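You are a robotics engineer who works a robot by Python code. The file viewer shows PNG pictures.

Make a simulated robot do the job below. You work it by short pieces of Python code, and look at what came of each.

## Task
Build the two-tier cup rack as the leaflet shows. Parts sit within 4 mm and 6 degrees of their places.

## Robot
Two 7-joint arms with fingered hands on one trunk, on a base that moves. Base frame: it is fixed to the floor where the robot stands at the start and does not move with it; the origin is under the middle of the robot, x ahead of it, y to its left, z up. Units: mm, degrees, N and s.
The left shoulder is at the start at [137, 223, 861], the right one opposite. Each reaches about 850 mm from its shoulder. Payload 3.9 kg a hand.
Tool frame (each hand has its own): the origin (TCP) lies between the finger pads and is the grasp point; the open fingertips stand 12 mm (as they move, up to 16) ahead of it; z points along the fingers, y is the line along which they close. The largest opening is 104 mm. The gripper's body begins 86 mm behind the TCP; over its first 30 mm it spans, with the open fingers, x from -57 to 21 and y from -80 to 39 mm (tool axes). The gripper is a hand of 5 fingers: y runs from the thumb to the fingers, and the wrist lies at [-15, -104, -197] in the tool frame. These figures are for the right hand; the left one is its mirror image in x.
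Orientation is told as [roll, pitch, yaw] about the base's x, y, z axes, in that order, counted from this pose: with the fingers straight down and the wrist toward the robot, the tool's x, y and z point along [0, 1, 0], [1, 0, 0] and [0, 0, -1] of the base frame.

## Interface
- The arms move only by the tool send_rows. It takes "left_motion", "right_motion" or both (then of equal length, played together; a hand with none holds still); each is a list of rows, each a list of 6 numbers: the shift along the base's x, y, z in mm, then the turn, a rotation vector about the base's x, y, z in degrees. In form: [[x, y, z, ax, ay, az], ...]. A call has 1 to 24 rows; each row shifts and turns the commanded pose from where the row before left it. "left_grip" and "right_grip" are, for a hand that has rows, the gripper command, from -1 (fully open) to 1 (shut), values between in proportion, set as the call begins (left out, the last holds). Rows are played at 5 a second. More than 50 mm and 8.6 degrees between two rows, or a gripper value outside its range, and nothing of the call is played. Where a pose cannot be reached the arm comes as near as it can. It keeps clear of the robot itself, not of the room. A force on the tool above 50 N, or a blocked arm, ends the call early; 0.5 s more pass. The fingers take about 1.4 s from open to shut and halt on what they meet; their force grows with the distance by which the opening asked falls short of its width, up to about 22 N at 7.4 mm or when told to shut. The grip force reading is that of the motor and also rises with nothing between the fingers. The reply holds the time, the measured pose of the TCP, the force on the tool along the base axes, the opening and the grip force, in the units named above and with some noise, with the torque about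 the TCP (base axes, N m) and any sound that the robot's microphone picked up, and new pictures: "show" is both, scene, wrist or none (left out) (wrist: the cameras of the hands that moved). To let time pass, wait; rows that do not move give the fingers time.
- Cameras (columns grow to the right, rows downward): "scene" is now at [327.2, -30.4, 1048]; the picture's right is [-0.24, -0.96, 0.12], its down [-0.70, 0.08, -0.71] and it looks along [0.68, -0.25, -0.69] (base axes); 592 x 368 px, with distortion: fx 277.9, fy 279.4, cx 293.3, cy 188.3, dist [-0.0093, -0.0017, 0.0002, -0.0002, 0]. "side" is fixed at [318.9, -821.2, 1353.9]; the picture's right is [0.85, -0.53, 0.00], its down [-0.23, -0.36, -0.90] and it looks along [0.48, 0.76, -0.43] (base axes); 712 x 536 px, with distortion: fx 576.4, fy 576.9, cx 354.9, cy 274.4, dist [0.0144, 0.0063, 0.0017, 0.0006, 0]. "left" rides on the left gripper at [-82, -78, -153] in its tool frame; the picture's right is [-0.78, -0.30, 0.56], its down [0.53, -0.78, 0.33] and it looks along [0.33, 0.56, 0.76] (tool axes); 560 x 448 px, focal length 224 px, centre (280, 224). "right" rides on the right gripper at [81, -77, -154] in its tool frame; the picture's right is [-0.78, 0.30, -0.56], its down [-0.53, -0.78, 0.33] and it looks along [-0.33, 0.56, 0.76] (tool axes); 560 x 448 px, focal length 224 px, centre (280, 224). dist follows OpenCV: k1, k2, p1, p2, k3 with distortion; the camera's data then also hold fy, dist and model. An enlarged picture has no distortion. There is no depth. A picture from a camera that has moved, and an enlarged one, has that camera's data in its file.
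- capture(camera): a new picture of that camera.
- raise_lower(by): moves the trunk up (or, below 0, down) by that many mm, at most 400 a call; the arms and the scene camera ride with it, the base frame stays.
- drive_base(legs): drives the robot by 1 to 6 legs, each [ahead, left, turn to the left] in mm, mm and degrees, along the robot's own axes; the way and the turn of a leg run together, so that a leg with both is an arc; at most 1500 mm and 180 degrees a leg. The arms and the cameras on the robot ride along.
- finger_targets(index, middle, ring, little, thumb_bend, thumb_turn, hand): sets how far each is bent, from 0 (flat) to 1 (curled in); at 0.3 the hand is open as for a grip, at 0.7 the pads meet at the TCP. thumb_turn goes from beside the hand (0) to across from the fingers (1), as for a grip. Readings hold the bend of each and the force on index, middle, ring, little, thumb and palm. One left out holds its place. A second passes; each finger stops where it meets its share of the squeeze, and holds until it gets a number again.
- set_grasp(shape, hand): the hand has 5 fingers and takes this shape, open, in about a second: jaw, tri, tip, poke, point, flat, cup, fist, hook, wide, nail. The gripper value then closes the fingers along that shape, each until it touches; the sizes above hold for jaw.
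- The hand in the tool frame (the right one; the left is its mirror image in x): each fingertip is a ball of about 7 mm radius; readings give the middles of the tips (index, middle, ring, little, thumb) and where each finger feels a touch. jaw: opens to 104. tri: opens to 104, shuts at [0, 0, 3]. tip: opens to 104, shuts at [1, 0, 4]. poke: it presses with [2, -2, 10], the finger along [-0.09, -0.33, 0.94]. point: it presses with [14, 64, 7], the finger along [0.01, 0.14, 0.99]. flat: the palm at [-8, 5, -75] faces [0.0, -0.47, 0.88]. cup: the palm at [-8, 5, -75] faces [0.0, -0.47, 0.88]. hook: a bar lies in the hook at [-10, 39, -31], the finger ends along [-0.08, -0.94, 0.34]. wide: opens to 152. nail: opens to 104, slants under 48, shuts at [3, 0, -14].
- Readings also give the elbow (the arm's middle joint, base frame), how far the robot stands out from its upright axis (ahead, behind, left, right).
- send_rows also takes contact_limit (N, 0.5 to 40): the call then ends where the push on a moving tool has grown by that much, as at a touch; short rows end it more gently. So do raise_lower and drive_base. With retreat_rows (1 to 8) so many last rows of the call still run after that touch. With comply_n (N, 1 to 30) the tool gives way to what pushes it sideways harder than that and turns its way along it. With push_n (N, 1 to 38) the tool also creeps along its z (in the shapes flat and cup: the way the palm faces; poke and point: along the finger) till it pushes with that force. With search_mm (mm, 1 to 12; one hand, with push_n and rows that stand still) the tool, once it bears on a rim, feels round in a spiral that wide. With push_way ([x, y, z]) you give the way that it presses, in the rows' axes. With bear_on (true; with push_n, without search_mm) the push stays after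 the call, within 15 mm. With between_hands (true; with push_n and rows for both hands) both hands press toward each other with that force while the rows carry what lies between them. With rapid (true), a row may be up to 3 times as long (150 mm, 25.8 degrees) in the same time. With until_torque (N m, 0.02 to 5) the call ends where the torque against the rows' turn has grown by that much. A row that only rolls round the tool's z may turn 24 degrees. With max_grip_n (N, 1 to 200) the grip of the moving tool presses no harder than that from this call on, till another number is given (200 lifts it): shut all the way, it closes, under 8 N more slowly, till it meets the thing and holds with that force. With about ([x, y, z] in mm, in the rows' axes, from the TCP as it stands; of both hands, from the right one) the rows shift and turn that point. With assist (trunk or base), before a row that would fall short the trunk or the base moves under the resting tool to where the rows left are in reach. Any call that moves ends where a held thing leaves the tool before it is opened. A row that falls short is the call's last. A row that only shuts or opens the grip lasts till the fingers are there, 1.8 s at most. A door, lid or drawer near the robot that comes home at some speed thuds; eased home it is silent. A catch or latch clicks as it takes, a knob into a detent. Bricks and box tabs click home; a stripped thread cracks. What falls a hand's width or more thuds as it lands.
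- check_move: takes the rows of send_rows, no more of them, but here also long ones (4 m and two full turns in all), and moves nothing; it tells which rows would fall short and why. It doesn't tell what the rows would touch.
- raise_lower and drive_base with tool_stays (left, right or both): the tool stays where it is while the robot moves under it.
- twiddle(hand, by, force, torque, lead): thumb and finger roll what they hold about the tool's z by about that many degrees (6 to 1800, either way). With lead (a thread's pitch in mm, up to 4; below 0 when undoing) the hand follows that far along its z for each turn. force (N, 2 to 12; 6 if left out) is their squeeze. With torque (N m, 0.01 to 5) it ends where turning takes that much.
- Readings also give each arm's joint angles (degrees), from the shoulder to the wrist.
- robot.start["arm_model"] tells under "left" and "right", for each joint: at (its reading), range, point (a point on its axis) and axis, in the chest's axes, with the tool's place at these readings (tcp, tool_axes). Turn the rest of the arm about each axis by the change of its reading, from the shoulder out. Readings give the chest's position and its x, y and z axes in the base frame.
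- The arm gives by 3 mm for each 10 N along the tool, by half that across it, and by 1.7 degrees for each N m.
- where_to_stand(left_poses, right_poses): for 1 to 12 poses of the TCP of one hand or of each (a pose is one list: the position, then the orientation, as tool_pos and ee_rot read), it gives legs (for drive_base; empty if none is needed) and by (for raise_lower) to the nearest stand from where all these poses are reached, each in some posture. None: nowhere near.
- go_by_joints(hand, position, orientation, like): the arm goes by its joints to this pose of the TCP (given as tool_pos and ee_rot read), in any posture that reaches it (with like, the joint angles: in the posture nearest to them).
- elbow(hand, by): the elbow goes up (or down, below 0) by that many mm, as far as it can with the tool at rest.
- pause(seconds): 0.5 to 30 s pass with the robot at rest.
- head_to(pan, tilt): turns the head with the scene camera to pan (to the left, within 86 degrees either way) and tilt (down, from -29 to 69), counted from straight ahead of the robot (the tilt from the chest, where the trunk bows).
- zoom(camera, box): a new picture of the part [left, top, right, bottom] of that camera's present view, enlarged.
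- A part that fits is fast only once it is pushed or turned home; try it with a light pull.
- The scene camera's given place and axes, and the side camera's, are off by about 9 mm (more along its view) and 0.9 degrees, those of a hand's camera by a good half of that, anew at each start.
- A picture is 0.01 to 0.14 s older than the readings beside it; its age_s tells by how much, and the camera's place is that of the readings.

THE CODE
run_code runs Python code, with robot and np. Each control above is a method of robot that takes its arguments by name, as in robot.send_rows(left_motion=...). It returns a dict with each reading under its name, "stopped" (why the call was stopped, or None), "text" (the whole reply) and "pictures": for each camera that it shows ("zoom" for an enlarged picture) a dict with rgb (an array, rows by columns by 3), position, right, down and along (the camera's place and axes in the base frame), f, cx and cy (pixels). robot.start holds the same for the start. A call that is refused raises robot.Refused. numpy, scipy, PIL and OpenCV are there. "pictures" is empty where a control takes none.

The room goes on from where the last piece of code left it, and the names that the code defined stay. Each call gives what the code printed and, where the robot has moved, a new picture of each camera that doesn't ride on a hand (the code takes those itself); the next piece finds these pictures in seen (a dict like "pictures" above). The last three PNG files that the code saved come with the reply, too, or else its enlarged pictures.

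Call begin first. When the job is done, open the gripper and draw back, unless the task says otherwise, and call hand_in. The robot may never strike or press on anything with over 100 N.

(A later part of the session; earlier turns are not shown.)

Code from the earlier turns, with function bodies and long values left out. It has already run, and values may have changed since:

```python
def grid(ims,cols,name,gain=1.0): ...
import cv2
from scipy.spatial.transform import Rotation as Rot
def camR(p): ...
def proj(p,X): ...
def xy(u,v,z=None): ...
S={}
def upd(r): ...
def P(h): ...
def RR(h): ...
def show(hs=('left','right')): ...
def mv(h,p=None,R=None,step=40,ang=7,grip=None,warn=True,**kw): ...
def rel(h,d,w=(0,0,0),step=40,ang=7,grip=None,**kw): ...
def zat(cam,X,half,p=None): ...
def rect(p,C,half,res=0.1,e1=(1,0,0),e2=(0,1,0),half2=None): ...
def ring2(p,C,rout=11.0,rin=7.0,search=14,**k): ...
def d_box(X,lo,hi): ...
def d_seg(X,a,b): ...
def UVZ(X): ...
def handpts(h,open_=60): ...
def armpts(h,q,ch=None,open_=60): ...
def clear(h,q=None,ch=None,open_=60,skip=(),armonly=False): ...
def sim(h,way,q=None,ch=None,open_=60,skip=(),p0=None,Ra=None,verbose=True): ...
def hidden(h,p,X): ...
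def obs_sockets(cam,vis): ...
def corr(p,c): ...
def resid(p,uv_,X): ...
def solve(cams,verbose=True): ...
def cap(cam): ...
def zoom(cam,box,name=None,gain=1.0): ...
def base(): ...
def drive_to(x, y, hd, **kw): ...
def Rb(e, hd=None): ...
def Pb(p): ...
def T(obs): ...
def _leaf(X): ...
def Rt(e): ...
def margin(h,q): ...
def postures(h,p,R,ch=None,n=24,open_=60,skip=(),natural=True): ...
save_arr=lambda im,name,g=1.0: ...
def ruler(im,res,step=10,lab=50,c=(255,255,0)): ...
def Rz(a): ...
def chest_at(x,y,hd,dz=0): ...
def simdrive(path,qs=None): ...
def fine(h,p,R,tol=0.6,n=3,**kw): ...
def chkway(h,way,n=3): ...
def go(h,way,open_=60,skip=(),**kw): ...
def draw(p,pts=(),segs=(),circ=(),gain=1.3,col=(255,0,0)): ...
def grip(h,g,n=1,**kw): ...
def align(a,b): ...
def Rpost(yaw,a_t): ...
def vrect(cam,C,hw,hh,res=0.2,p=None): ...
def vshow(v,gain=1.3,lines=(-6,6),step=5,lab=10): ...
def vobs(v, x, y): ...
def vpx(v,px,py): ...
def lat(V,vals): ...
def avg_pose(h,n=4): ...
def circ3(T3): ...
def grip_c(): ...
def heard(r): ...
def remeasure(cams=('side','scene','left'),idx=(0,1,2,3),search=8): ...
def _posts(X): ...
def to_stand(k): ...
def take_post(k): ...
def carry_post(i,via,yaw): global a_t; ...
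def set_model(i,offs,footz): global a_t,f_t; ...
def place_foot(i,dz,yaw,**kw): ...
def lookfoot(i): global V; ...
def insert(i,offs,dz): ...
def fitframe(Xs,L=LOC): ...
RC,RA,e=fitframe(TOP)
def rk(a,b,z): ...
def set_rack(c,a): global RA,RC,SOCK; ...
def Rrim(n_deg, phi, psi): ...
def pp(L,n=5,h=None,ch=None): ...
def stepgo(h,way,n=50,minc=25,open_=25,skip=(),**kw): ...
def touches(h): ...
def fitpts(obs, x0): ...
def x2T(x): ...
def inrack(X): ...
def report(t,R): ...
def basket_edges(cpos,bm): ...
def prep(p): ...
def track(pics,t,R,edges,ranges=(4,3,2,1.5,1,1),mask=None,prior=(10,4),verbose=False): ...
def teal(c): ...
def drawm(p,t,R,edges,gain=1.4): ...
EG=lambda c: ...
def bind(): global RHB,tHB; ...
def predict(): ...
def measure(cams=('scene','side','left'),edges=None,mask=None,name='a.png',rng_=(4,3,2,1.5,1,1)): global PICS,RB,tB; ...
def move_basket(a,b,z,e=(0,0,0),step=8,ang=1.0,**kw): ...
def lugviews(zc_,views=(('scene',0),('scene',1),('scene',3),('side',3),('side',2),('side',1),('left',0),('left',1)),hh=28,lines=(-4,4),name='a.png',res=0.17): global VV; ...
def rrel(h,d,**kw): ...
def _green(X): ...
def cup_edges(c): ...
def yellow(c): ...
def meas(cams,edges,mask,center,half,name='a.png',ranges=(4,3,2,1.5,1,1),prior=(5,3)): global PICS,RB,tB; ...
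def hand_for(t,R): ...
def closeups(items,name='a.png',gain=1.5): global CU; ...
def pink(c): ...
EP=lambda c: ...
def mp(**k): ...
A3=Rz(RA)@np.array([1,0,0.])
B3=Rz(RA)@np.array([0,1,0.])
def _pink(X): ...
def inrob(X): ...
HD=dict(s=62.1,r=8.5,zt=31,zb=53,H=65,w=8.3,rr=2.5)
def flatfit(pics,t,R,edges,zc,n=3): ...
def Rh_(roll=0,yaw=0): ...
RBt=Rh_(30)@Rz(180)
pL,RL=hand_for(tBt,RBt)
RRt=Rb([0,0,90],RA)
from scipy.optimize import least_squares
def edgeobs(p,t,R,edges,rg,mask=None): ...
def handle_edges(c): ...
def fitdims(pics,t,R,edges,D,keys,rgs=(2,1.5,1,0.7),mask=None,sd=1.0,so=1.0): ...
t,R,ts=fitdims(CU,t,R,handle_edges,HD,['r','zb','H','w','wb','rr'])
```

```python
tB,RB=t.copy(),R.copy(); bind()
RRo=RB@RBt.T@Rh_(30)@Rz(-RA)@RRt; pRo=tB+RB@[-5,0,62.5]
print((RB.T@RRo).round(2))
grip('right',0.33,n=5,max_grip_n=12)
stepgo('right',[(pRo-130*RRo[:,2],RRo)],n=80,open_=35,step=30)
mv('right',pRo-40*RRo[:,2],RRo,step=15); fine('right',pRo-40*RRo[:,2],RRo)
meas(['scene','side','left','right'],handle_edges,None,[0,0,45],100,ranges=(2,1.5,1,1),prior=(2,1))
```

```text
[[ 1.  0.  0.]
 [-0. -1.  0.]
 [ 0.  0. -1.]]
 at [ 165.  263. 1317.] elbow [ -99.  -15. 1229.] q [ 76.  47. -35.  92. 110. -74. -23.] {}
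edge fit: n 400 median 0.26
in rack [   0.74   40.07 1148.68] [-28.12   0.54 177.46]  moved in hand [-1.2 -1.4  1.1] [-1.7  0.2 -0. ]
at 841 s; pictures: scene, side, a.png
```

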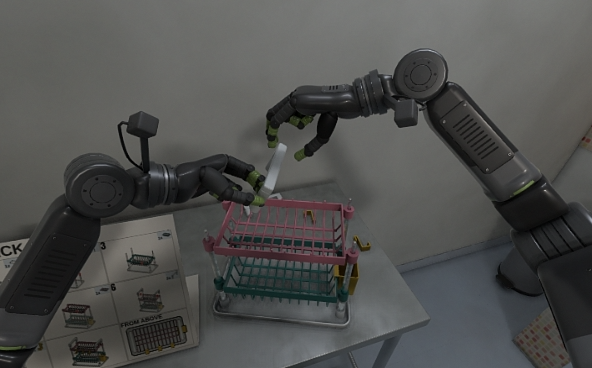

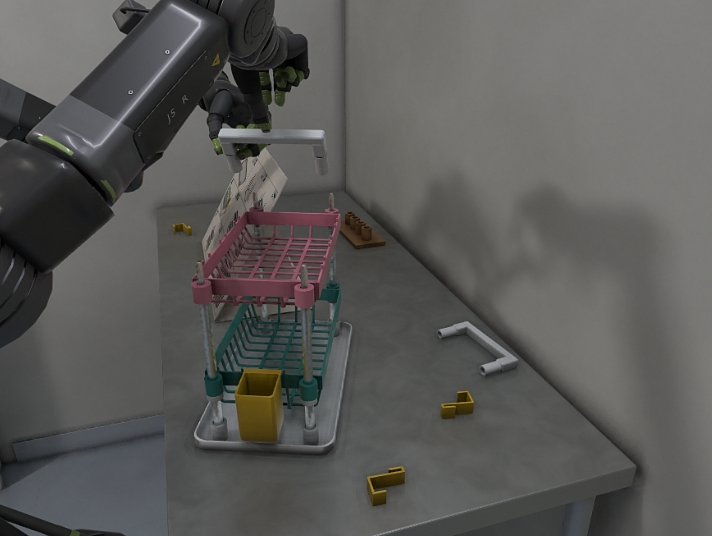

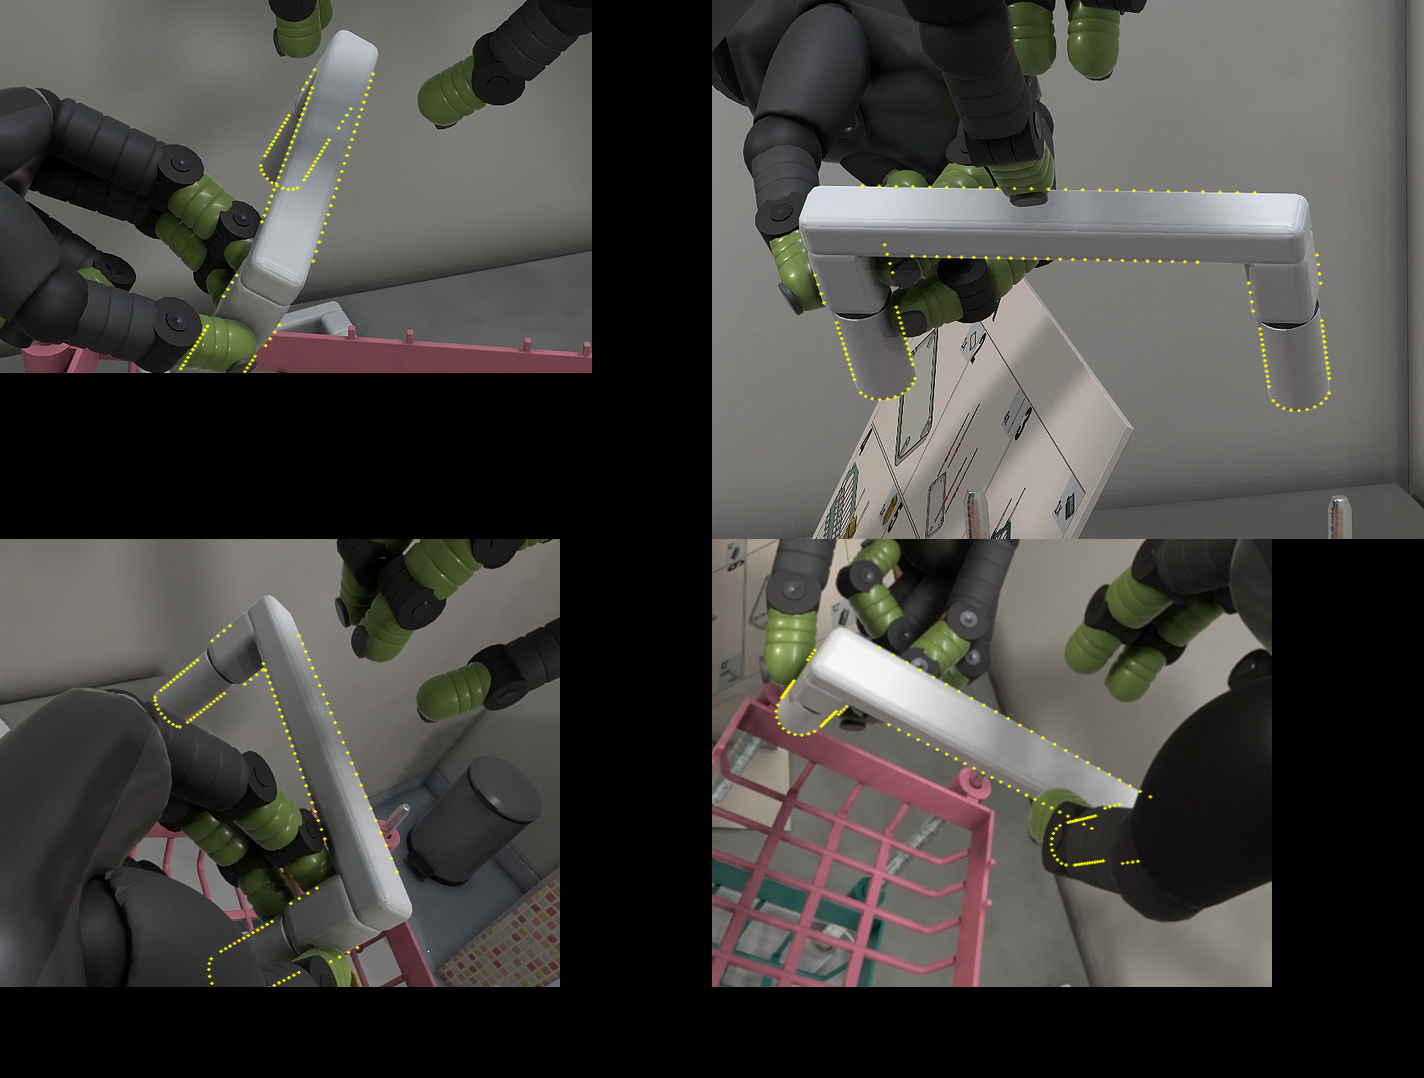

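```python
def meas2(cams,edges,center,half,mask=None,rgs=(2.5,1.5,1,0.7),name='a.png',so=1.0,gain=1.2):
    global tB,RB,PICS,TS
    t,R=predict(); PICS=[zat(c,t+R@np.array(center,float),half) for c in cams]
    t_,R_=track(PICS,t,R,edges,ranges=(rgs[0]*1.3,rgs[0]),mask=mask,prior=(4,2))
    tB,RB,TS=fitdims(PICS,t_,R_,edges,{},[],rgs=rgs,mask=mask,so=so)
    print('in rack',inrack(tB),Rot.from_matrix(Rz(-RA)@RB).as_euler('xyz',degrees=True),' moved in hand',(tB-t).round(1),np.degrees(Rot.from_matrix(RB@R.T).as_rotvec()).round(1)); bind()
    if name: grid([drawm(p,t_,RB,edges,gain) for p,t_ in zip(PICS,TS)],min(len(PICS),2),name)
meas2(['scene','side','left','right'],handle_edges,[0,0,45],100,name=None)
RRo=RB@np.diag([1,-1,-1.]); pRo=tB+RB@[-5,0,62.5]
mv('right',pRo-20*RRo[:,2],RRo,step=8); r=mv('right',pRo,RRo,step=3,contact_limit=2); fine('right',pRo,RRo); show()
meas2(['scene','side','left','right'],handle_edges,[0,0,45],80)
print('tips in handle',((np.array(S['right_fingertips'])@RR('right').T+P('right')-tB)@RB).round(1))
```

```text
{} median 0.1 offs [[-1.0, 1.1], [0.9, 1.8], [-1.8, -0.5], [0.6, 1.3]]
in rack [  -0.12   39.37 1150.49] [-28.18   0.56 177.28]  moved in hand [-1.1 -0.   1.8] [ 0.  -0.1 -0.2]
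  off by [ 0.69  0.28 -2.53] 0.3
left [ 600.4  -69.5 1181.7] [-60.5, 0.4, -36.9] F [-0.4, 0.3, -0.5] M [0.01, 0.03, -0.03] w 13.8 gf 12.4 ff [6.9, 4.3, 0.0, 0.0, 11.1, 0.0] q [51.1, 19.6, -35.8, 104.3, 71.0, -64.9, 57.5]
right [ 640.4 -123.9 1207.3] [-0.6, -28.3, 51.0] F [0.1, -0.2, -0.1] M [0.02, 0.02, -0.01] w 36.1 gf 0.1 ff [0.1, 0.1, 0.0, 0.1, 0.1, 0.0] q [65.5, 43.4, -41.6, 96.6, 100.6, -61.5, -26.0]
{} median 0.1 offs [[-0.8, 1.2], [0.6, 1.6], [-1.3, -0.6], [0.1, 1.3]]
in rack [  -0.75   41.16 1149.86] [-28.86  -0.25 178.33]  moved in hand [ 0.7  1.7 -0.6] [1.  0.2 1.1]
tips in handle [[  3.7 -25.2  60.9]
 [-14.  -23.8  61.4]
 [-28.2   6.3 122. ]
 [-40.9   7.8 128.5]
 [ -4.7  24.8  63.1]]
at 848 s; pictures: scene, side, a.png
```

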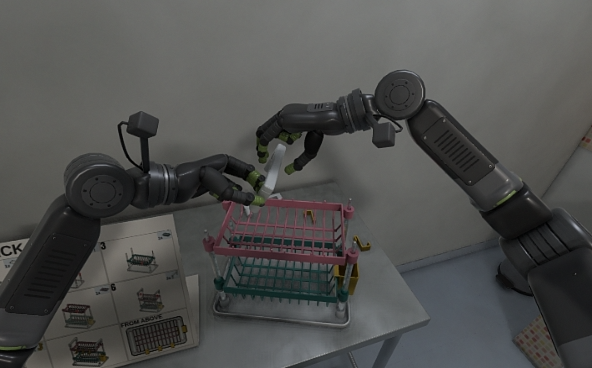

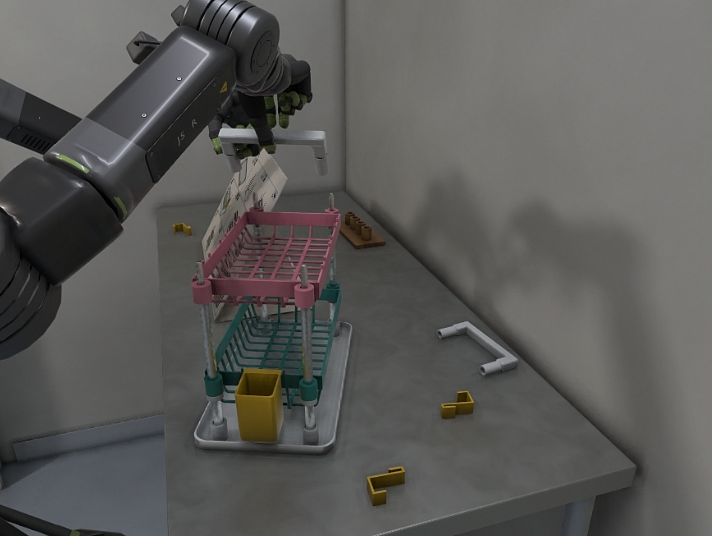

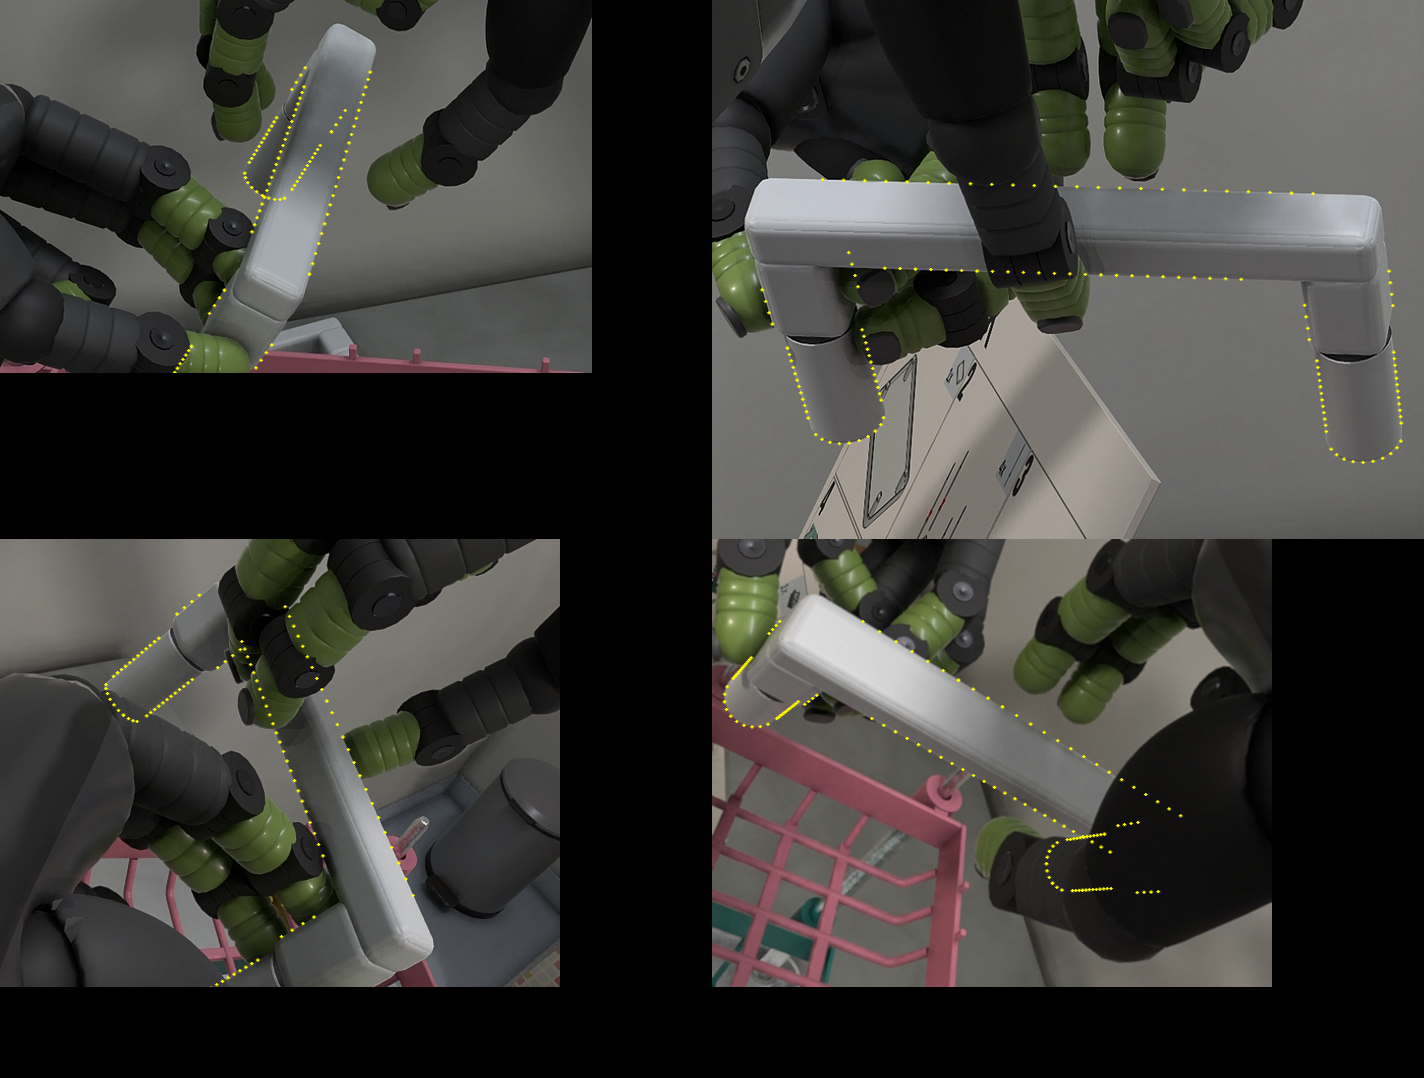

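```python
_fd=fitdims
def fitdims(pics,t,R,edges,D,keys,**kw):
    t,R,ts=_fd(pics,t,R,edges,D,keys,**kw)
    A=np.zeros((3,3));b=np.zeros(3)
    for p,tj in zip(pics,ts):
        d=tj-p['position']; d/=np.linalg.norm(d); M=np.eye(3)-np.outer(d,d); A+=M; b+=M@tj
    A+=0.05*np.eye(3); b+=0.05*t
    t=np.linalg.solve(A,b); print('  cam residuals',[((tj-t)@camR(p)[:,:2]).round(1).tolist() for p,tj in zip(pics,ts)])
    return t,R,ts
meas2(['scene','side','left','right'],handle_edges,[0,0,45],90,name=None)
RRo=RB@np.diag([1,-1,-1.]); pRo=tB+RB@[-1,0,62.3]
fine('right',pRo,RRo)
def tipsin(h): return ((np.array(S[h+'_fingertips'])@RR(h).T+P(h)-tB)@RB).round(1)[[0,1,4]]
print(tipsin('right'))
grip('right',0.55,n=3,max_grip_n=7); grip('right',1,n=1,max_grip_n=7); show()
grip('right',1,n=4,max_grip_n=14); show(); print(tipsin('right'))
closeups([(c,tB+RB@[0,0,55],50) for c in ('scene','side','left','right')],gain=1.2)
```

```text
{} median 0.09 offs [[-0.3, 1.1], [0.5, 1.6], [-0.9, -0.5], [-0.1, 1.4]]
  cam residuals [[-0.2, 0.4], [-0.4, 0.2], [0.2, -0.8], [0.3, 0.1]]
in rack [   0.12   41.8  1148.24] [-28.9   -0.23 178.34]  moved in hand [ 1.1 -0.  -1.6] [ 0. -0.  0.]
[[  7.3 -25.3  57.3]
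 [-10.5 -24.1  57.4]
 [ -1.7  24.6  58.9]]
left [ 600.4  -69.6 1181.6] [-60.5, 0.4, -36.9] F [-1.0, -0.4, -1.2] M [0.0, 0.02, -0.02] w 14.3 gf 11.9 ff [7.2, 4.1, 0.0, 0.0, 11.3, 0.0] q [51.1, 19.6, -35.8, 104.2, 71.0, -64.9, 57.4]
right [ 640.3 -120.1 1202.3] [0.3, -28.8, 51.6] F [0.1, 0.3, 0.3] M [0.02, 0.02, -0.04] w 13.0 gf 6.9 ff [4.7, 2.1, 0.1, 0.0, 6.2, 0.0] q [64.6, 43.0, -41.3, 96.3, 101.6, -61.5, -27.2]
left [ 600.3  -69.7 1181.5] [-60.5, 0.4, -36.9] F [-0.1, -0.4, -0.9] M [0.01, 0.01, -0.03] w 14.3 gf 11.5 ff [6.9, 4.0, 0.0, 0.0, 11.2, 0.0] q [51.1, 19.6, -35.8, 104.3, 71.0, -64.9, 57.4]
right [ 640.3 -120.2 1202.4] [0.3, -28.7, 51.6] F [0.9, 0.5, 0.1] M [0.05, 0.02, -0.04] w 10.5 gf 13.9 ff [8.9, 5.5, 0.0, 0.0, 13.5, 0.0] q [64.6, 43.0, -41.2, 96.3, 101.6, -61.5, -27.1]
[[  8.3 -12.   56.6]
 [-10.  -12.4  57.7]
 [ -2.3  15.1  58.6]]
at 855 s; pictures: scene, side, a.png
```

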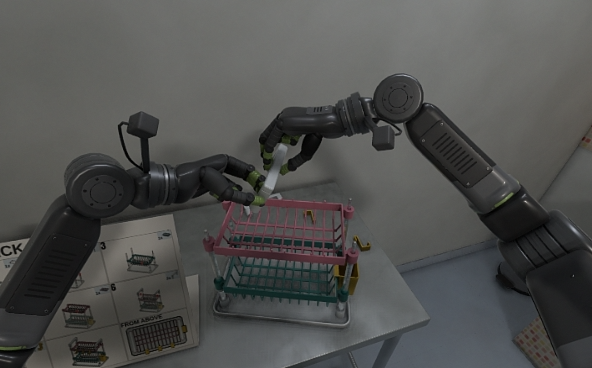

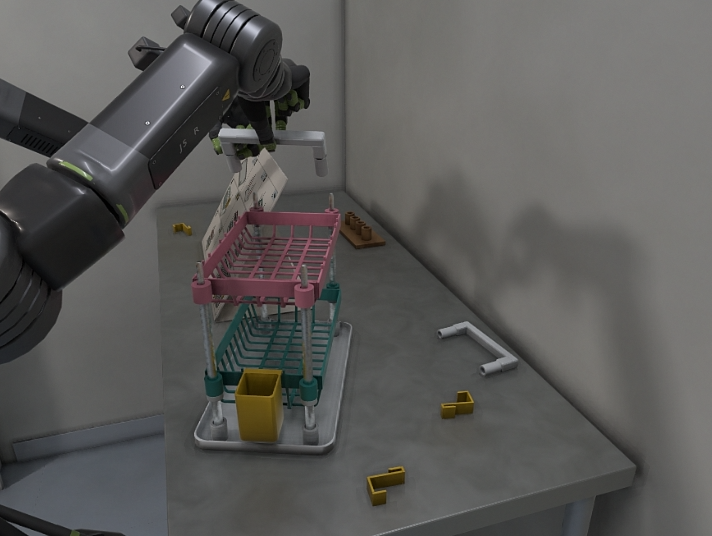

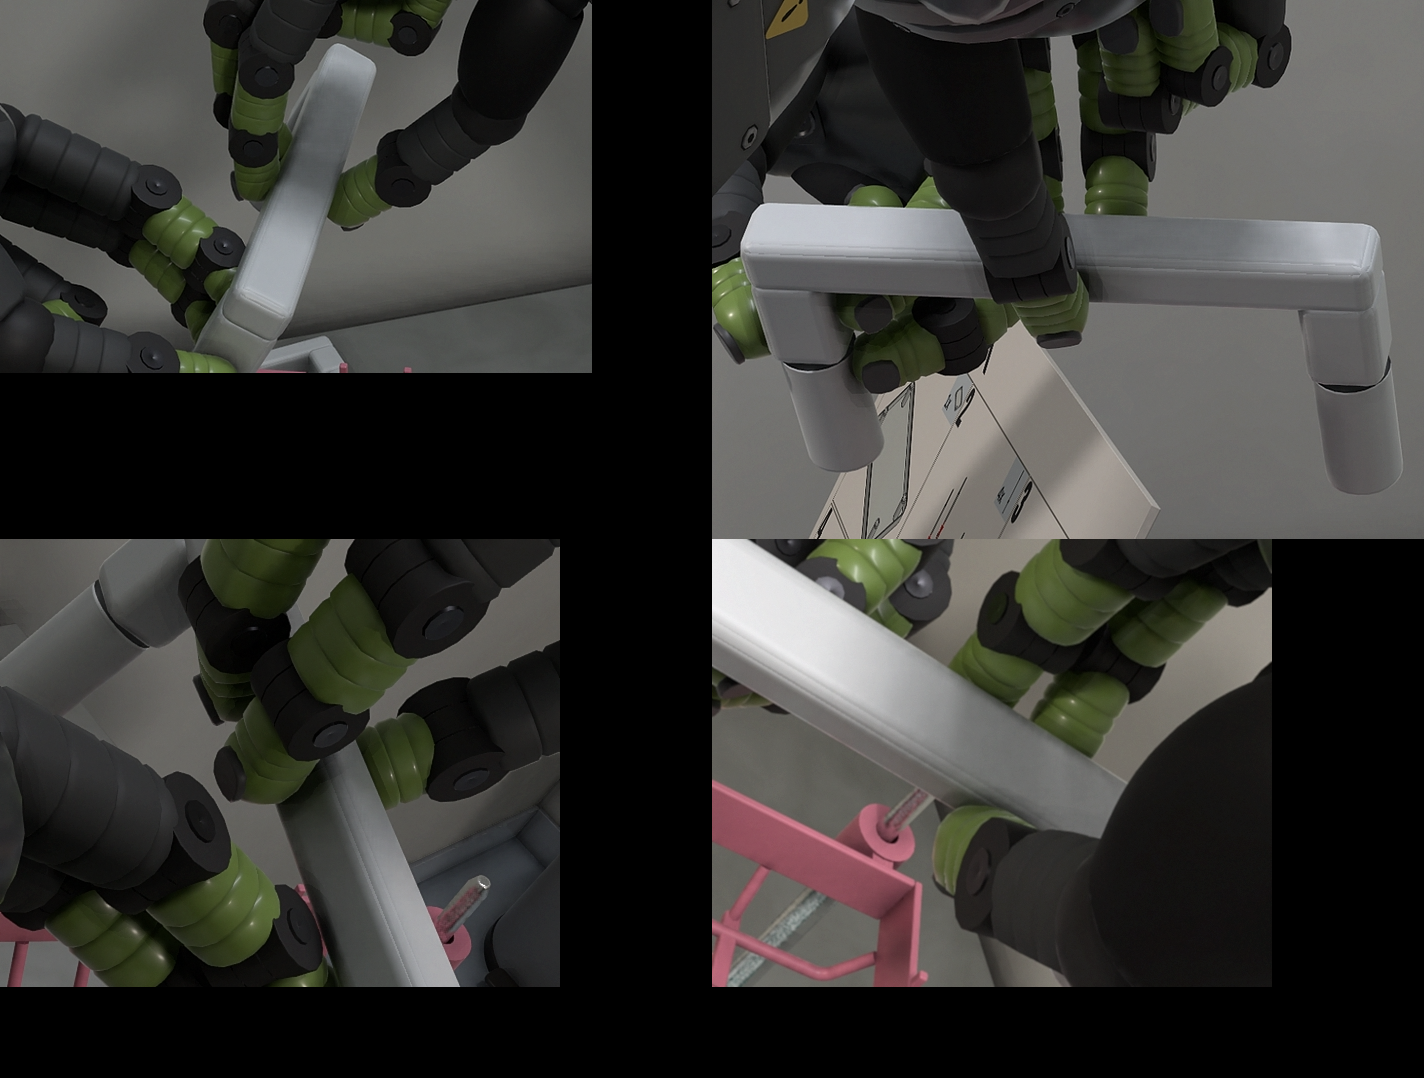

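```python
HOLD='right'; bind()
grip('left',0.45,n=5); show(); print(S['left_fingertips'])
r=mv('left',P('left')-60*RR('left')[:,2]-3*RB[:,2],step=6,contact_limit=3); print(r['stopped'])
meas2(['scene','side','left','right'],handle_edges,[0,0,40],90); show(); print(tipsin('right'))
```

```text
left [ 600.2  -68.4 1182.6] [-60.5, 0.4, -36.9] F [0.1, -0.4, -0.9] M [0.02, 0.01, 0.02] w 30.3 gf 0.0 ff [0.2, 0.0, 0.0, 0.0, 0.0, 0.1] q [51.1, 19.6, -35.8, 104.4, 70.9, -64.9, 57.7]
right [ 640.2 -120.2 1202.2] [0.2, -28.8, 51.6] F [-1.3, -0.2, 0.2] M [0.02, -0.03, -0.02] w 11.0 gf 13.9 ff [8.5, 5.5, 0.1, 0.1, 14.2, 0.1] q [64.6, 43.0, -41.2, 96.3, 101.6, -61.5, -27.2]
[[-8.8, 22.8, 3.6], [8.5, 21.4, 3.5], [25.6, -7.2, -54.9], [35.8, -9.2, -61.2], [0.6, -21.5, 3.4]]
None
{} median 0.11 offs [[-2.7, -0.2], [2.1, 1.0], [-4.4, -0.0], [1.7, 1.5]]
  cam residuals [[-0.2, -0.3], [-0.3, 0.1], [-0.5, 0.5], [1.3, 0.3]]
in rack [   0.44   39.51 1146.83] [-28.18   0.32 178.33]  moved in hand [-1.2 -2.3 -1.3] [-0.9  0.1  0. ]
left [ 633.2  -25.4 1207.9] [-60.3, 0.4, -36.8] F [-1.0, -0.4, 0.2] M [-0.01, -0.04, 0.01] w 30.3 gf 0.1 ff [0.0, 0.0, 0.0, 0.0, 0.0, 0.0] q [53.7, 24.0, -30.8, 101.3, 79.1, -68.5, 52.7]
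right [ 640.3 -119.9 1202.2] [0.2, -28.8, 51.6] F [0.4, -0.1, 0.4] M [0.02, 0.0, 0.02] w 11.4 gf 13.9 ff [9.2, 5.1, 0.0, 0.0, 14.5, 0.1] q [64.6, 43.0, -41.2, 96.3, 101.6, -61.5, -27.2]
[[  7.6 -14.4  58. ]
 [-11.9 -14.2  58.2]
 [ -1.1  13.3  59.1]]
at 860 s; pictures: scene, side, a.png
```

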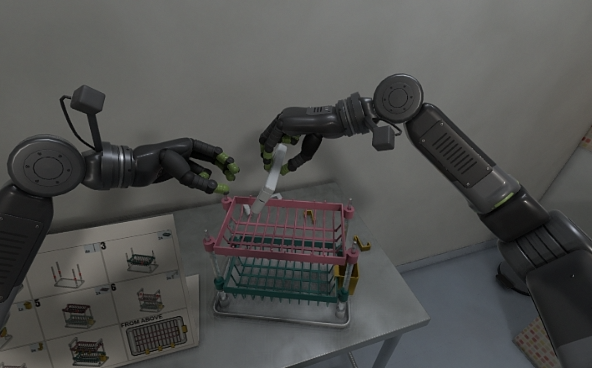

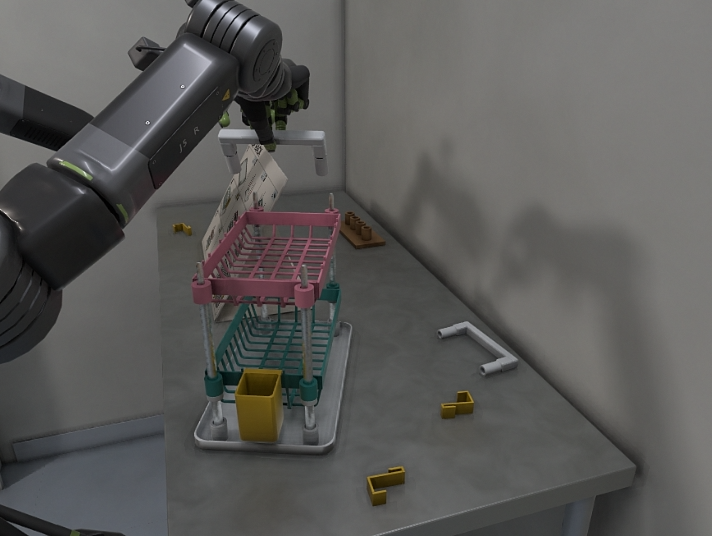

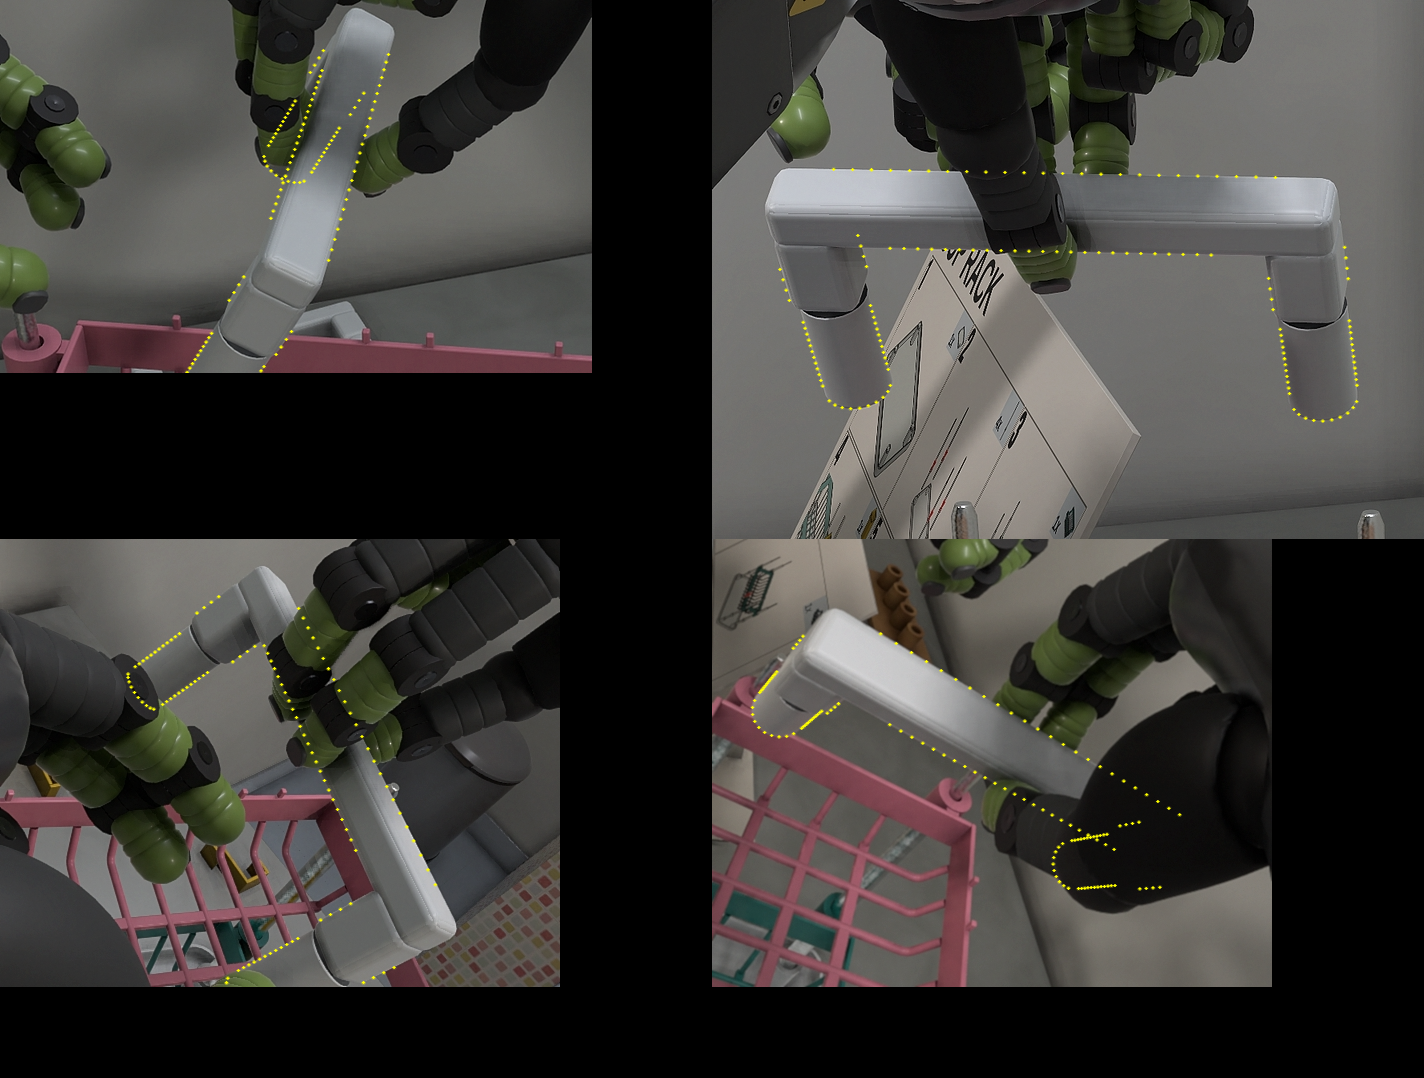

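```python
RLv=Rb([-75,0,10],RA)
stepgo('left',[(rk(-120,230,1230),RR('left')),(rk(-190,290,1150),RLv)],n=80,open_=30)
def objway(a,b,z,e=(0,0,180)):
    return hand_for(rk(a,b,z),Rz(RA)@Rot.from_euler('xyz',e,degrees=True).as_matrix())
stepgo('right',[objway(0,100,1150),objway(0,142.3,1120)],n=60,open_=14,step=15,ang=4)
move_basket(0,142.3,1100,(0,0,180),step=5)
upd(robot.head_to(pan=0,tilt=38))
meas2(['scene','side','left','right'],handle_edges,[0,0,20],95); print(tipsin('right'))
```

```text
at [ 161.  573. 1233.] elbow [ -81.  869. 1121.] q [ 51.  39. -17.  98.  98. -78.  40.] {}
 at [ 116.  657. 1150.] elbow [-213.  903. 1051.] q [ 14.  45.   6. 106. 108. -67.  31.] {}
 at [ 223.  409. 1212.] elbow [  -5.  124. 1275.] q [ 89.  19. -60.  71.  92. -83. -19.] {}
 at [ 238.  449. 1182.] elbow [   3.  155. 1260.] q [ 87.  14. -61.  66.  89. -78. -20.] {}
{} median 0.11 offs [[0.4, 0.2], [0.9, 1.3], [0.2, -0.1], [0.3, 2.5]]
  cam residuals [[-1.0, 0.0], [-0.1, 0.1], [0.1, -0.1], [0.2, 0.8]]
in rack [   1.64  144.38 1099.06] [  -0.79    0.16 -179.63]  moved in hand [0.8 1.  1.6] [ 0.5 -0.6  0.6]
[[  7.3 -13.8  56.2]
 [-12.  -14.9  56. ]
 [ -2.   14.1  56.5]]
at 873 s; pictures: scene, side, a.png
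```

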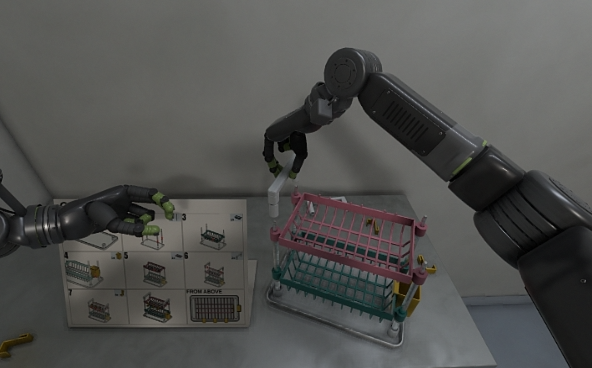

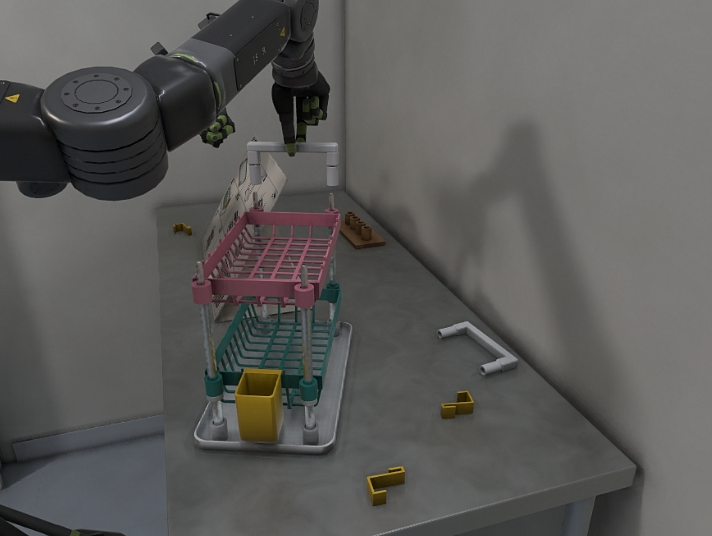

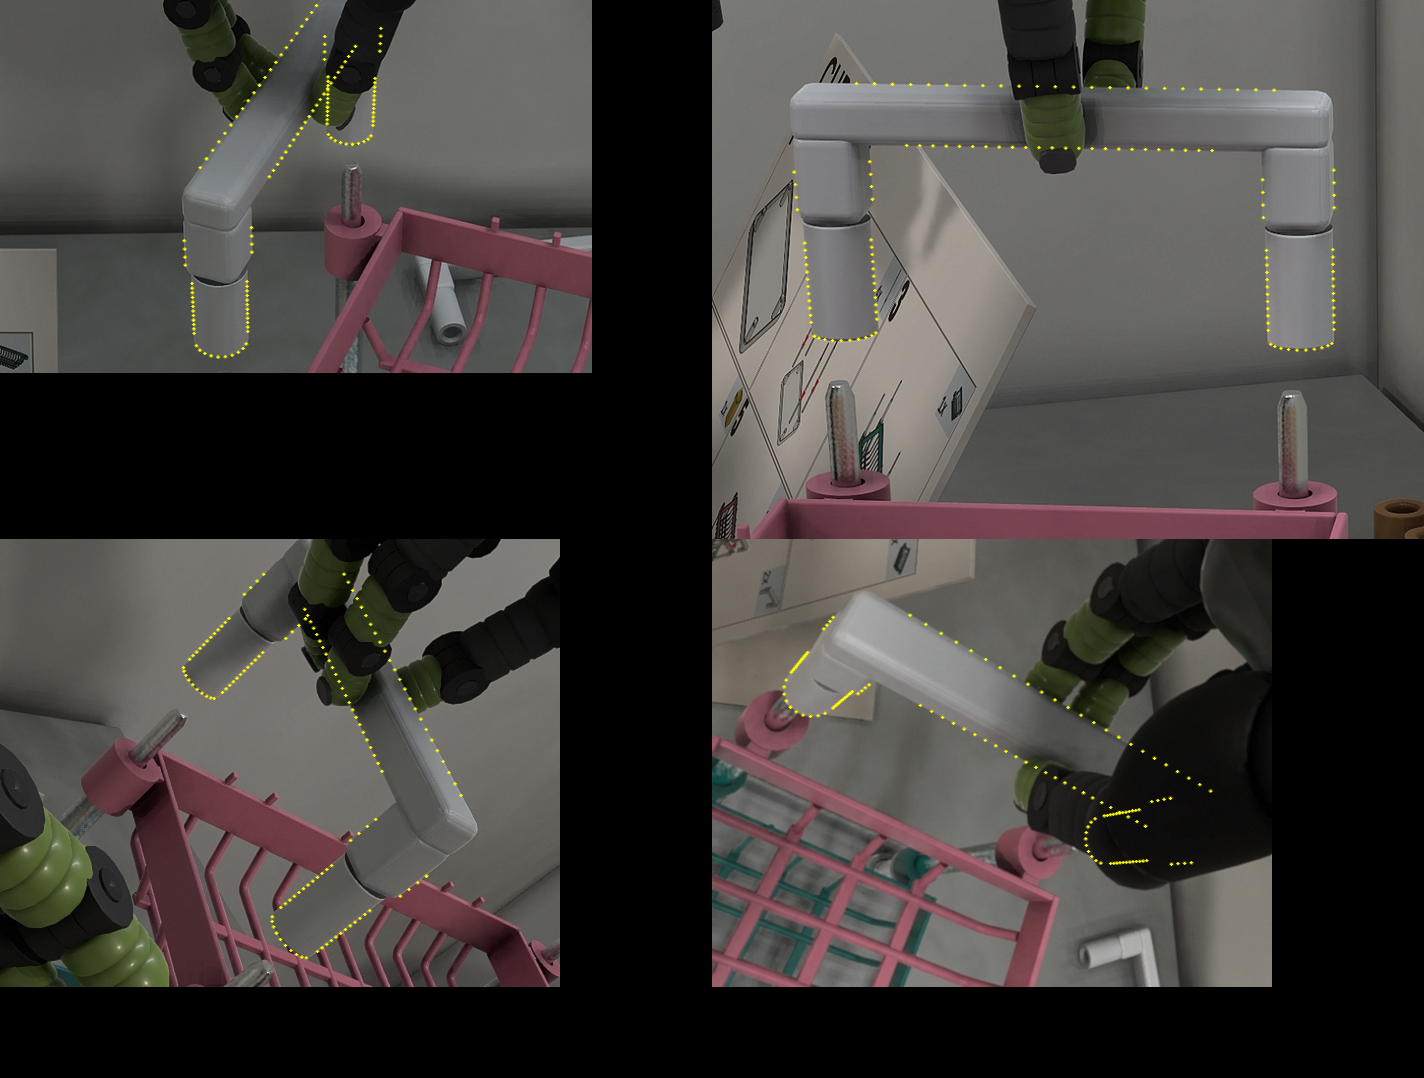

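```python
move_basket(0,142.3,1090,(0,0,180),step=4)
HV=(('scene',0),('scene',1),('side',0),('side',1),('left',0),('left',1))
lugviews(1088,HV,hh=32,lines=(-8.8,-4,4,8.8),res=0.13)
meas2(['scene','side','left'],handle_edges,[0,0,20],105,name=None)
```

```text
{} median 0.12 offs [[0.3, 0.1], [1.3, 1.3], [-0.1, -0.4]]
  cam residuals [[-0.3, 0.0], [0.2, 0.4], [0.3, -0.1]]
in rack [  -0.08  143.03 1090.94] [  -0.13   -0.21 -179.68]  moved in hand [ 0.8 -0.  -0.4] [ 0.  -0.1  0. ]
at 874 s; pictures: scene, side, a.png
```

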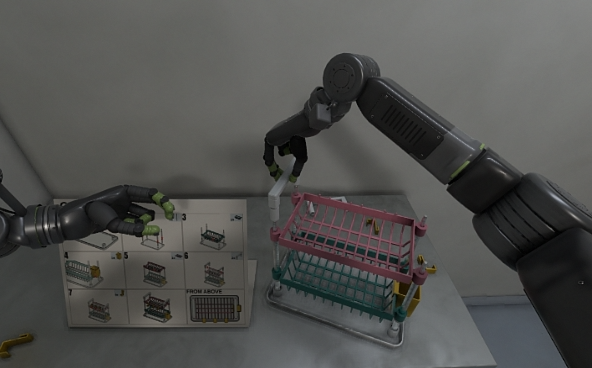

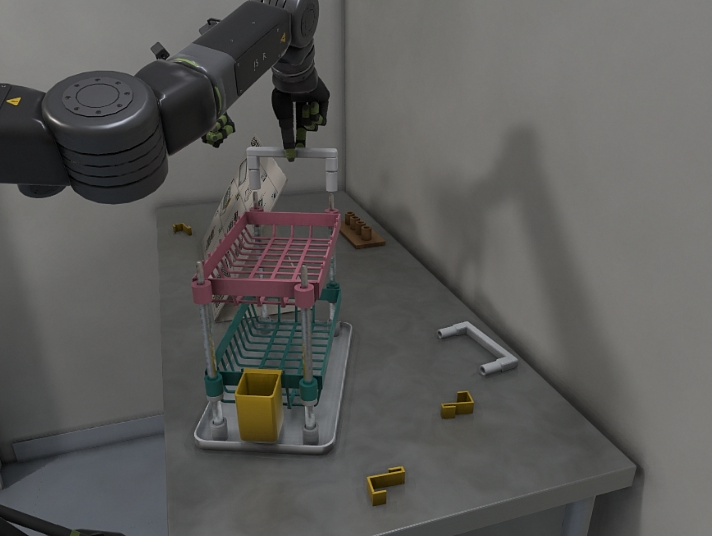

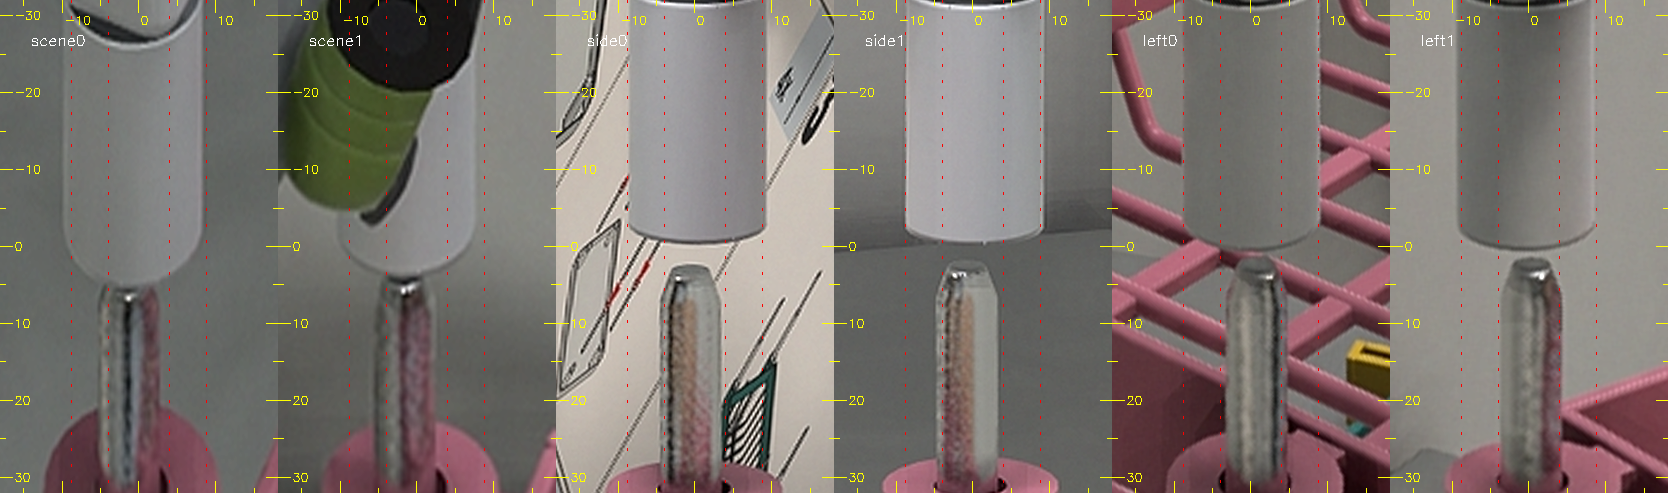

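```python
rel('right',-0.9*A3); upd(robot.pause(seconds=1)); show(['right'])
r=rel('right',[0,0,-16],step=1.5,contact_limit=3); heard(r); upd(robot.pause(seconds=1)); show(['right']); print(inrack(predict()[0]))
lugviews(1078,HV,hh=32,lines=(-8.8,-4,4,8.8),res=0.13)
```

```text
right [ 720.5  -12.7 1151.8] [0.9, 0.0, 52.8] F [0.0, -0.1, -1.0] M [-0.02, 0.0, 0.01] w 10.7 gf 14.3 ff [8.7, 6.0, 0.0, 0.1, 14.7, 0.0] q [84.3, 13.8, -62.4, 66.9, 87.0, -76.8, -19.6]
right [ 719.5  -15.5 1135.6] [1.0, 0.0, 52.5] F [1.0, 0.8, 0.3] M [-0.01, 0.0, 0.02] w 10.3 gf 14.3 ff [8.6, 6.3, 0.0, 0.0, 14.4, 0.1] q [82.6, 14.4, -62.7, 67.9, 86.0, -75.6, -19.3]
[   0.63  142.28 1075.14]
at 880 s; pictures: scene, side, a.png
```

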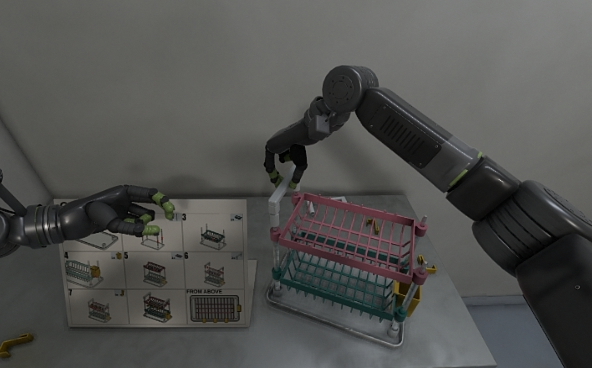

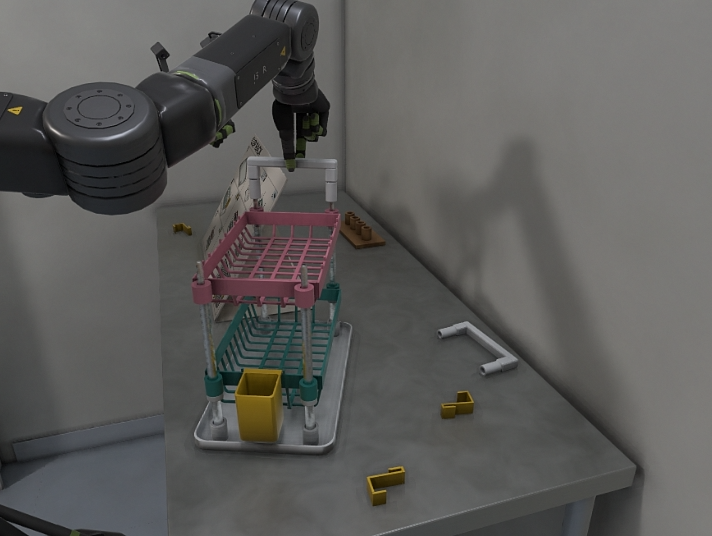

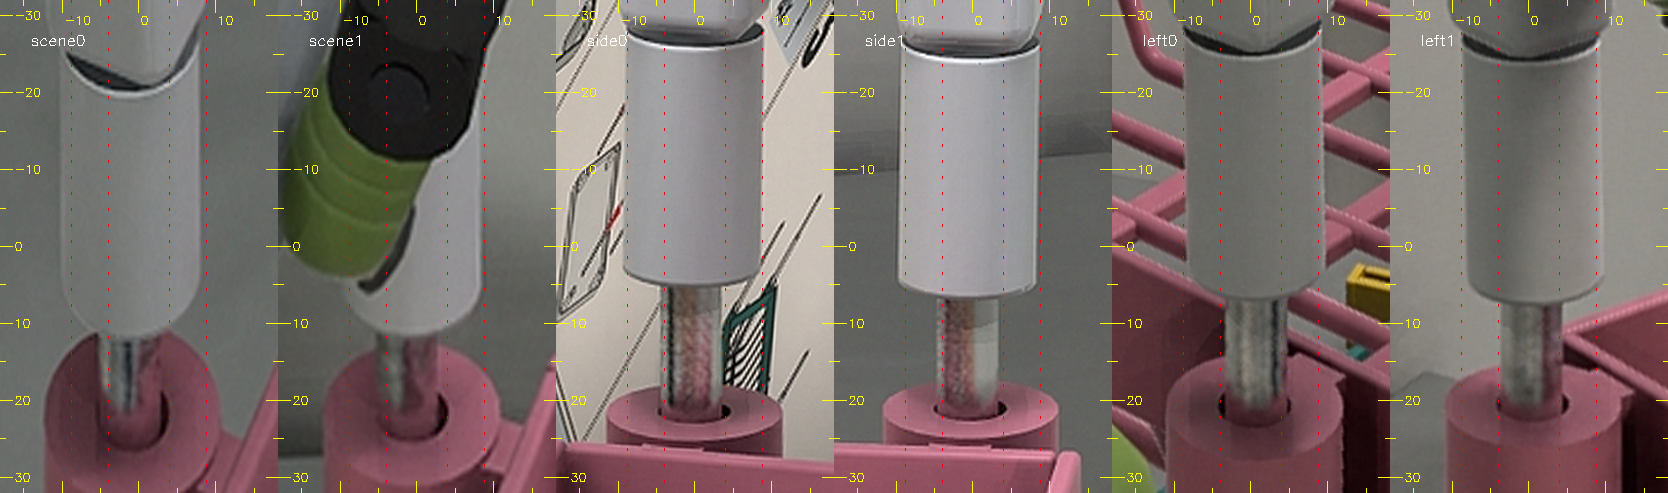

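```python
r=rel('right',[0,0,-6],w=-0.6*B3,step=1.5,contact_limit=4); heard(r); show(['right'])
r=rel('right',[0,0,-17],step=1.5,contact_limit=5); heard(r); upd(robot.pause(seconds=1)); show(['right']); print(inrack(predict()[0]),S['right_mean force'])
lugviews(1070,HV,hh=32,lines=(-8.8,-4,4,8.8),res=0.13)
```

```text
right [ 719.   -14.4 1128.9] [0.5, -0.1, 52.4] F [0.6, -0.3, 0.2] M [0.02, -0.02, 0.0] w 10.3 gf 14.1 ff [8.6, 5.9, 0.0, 0.0, 14.6, 0.0] q [81.8, 14.6, -62.9, 68.7, 85.3, -74.8, -19.2]
STOPPED: stopped in row 12 (right hand): the force on the tool changed by as much as was asked; the commanded pose now lies on the row's line, as far along as the tool got
right [ 719.2  -14.7 1117.4] [0.5, -0.1, 52.4] F [0.0, -0.3, 1.3] M [0.01, -0.02, 0.04] w 11.2 gf 14.3 ff [8.3, 6.3, 0.0, 0.1, 14.8, 0.0] q [80.6, 14.9, -63.1, 69.4, 84.6, -73.9, -19.3]
[   0.44  142.84 1056.93] [0.48, -0.4, 1.82]
at 885 s; pictures: scene, side, a.png
```

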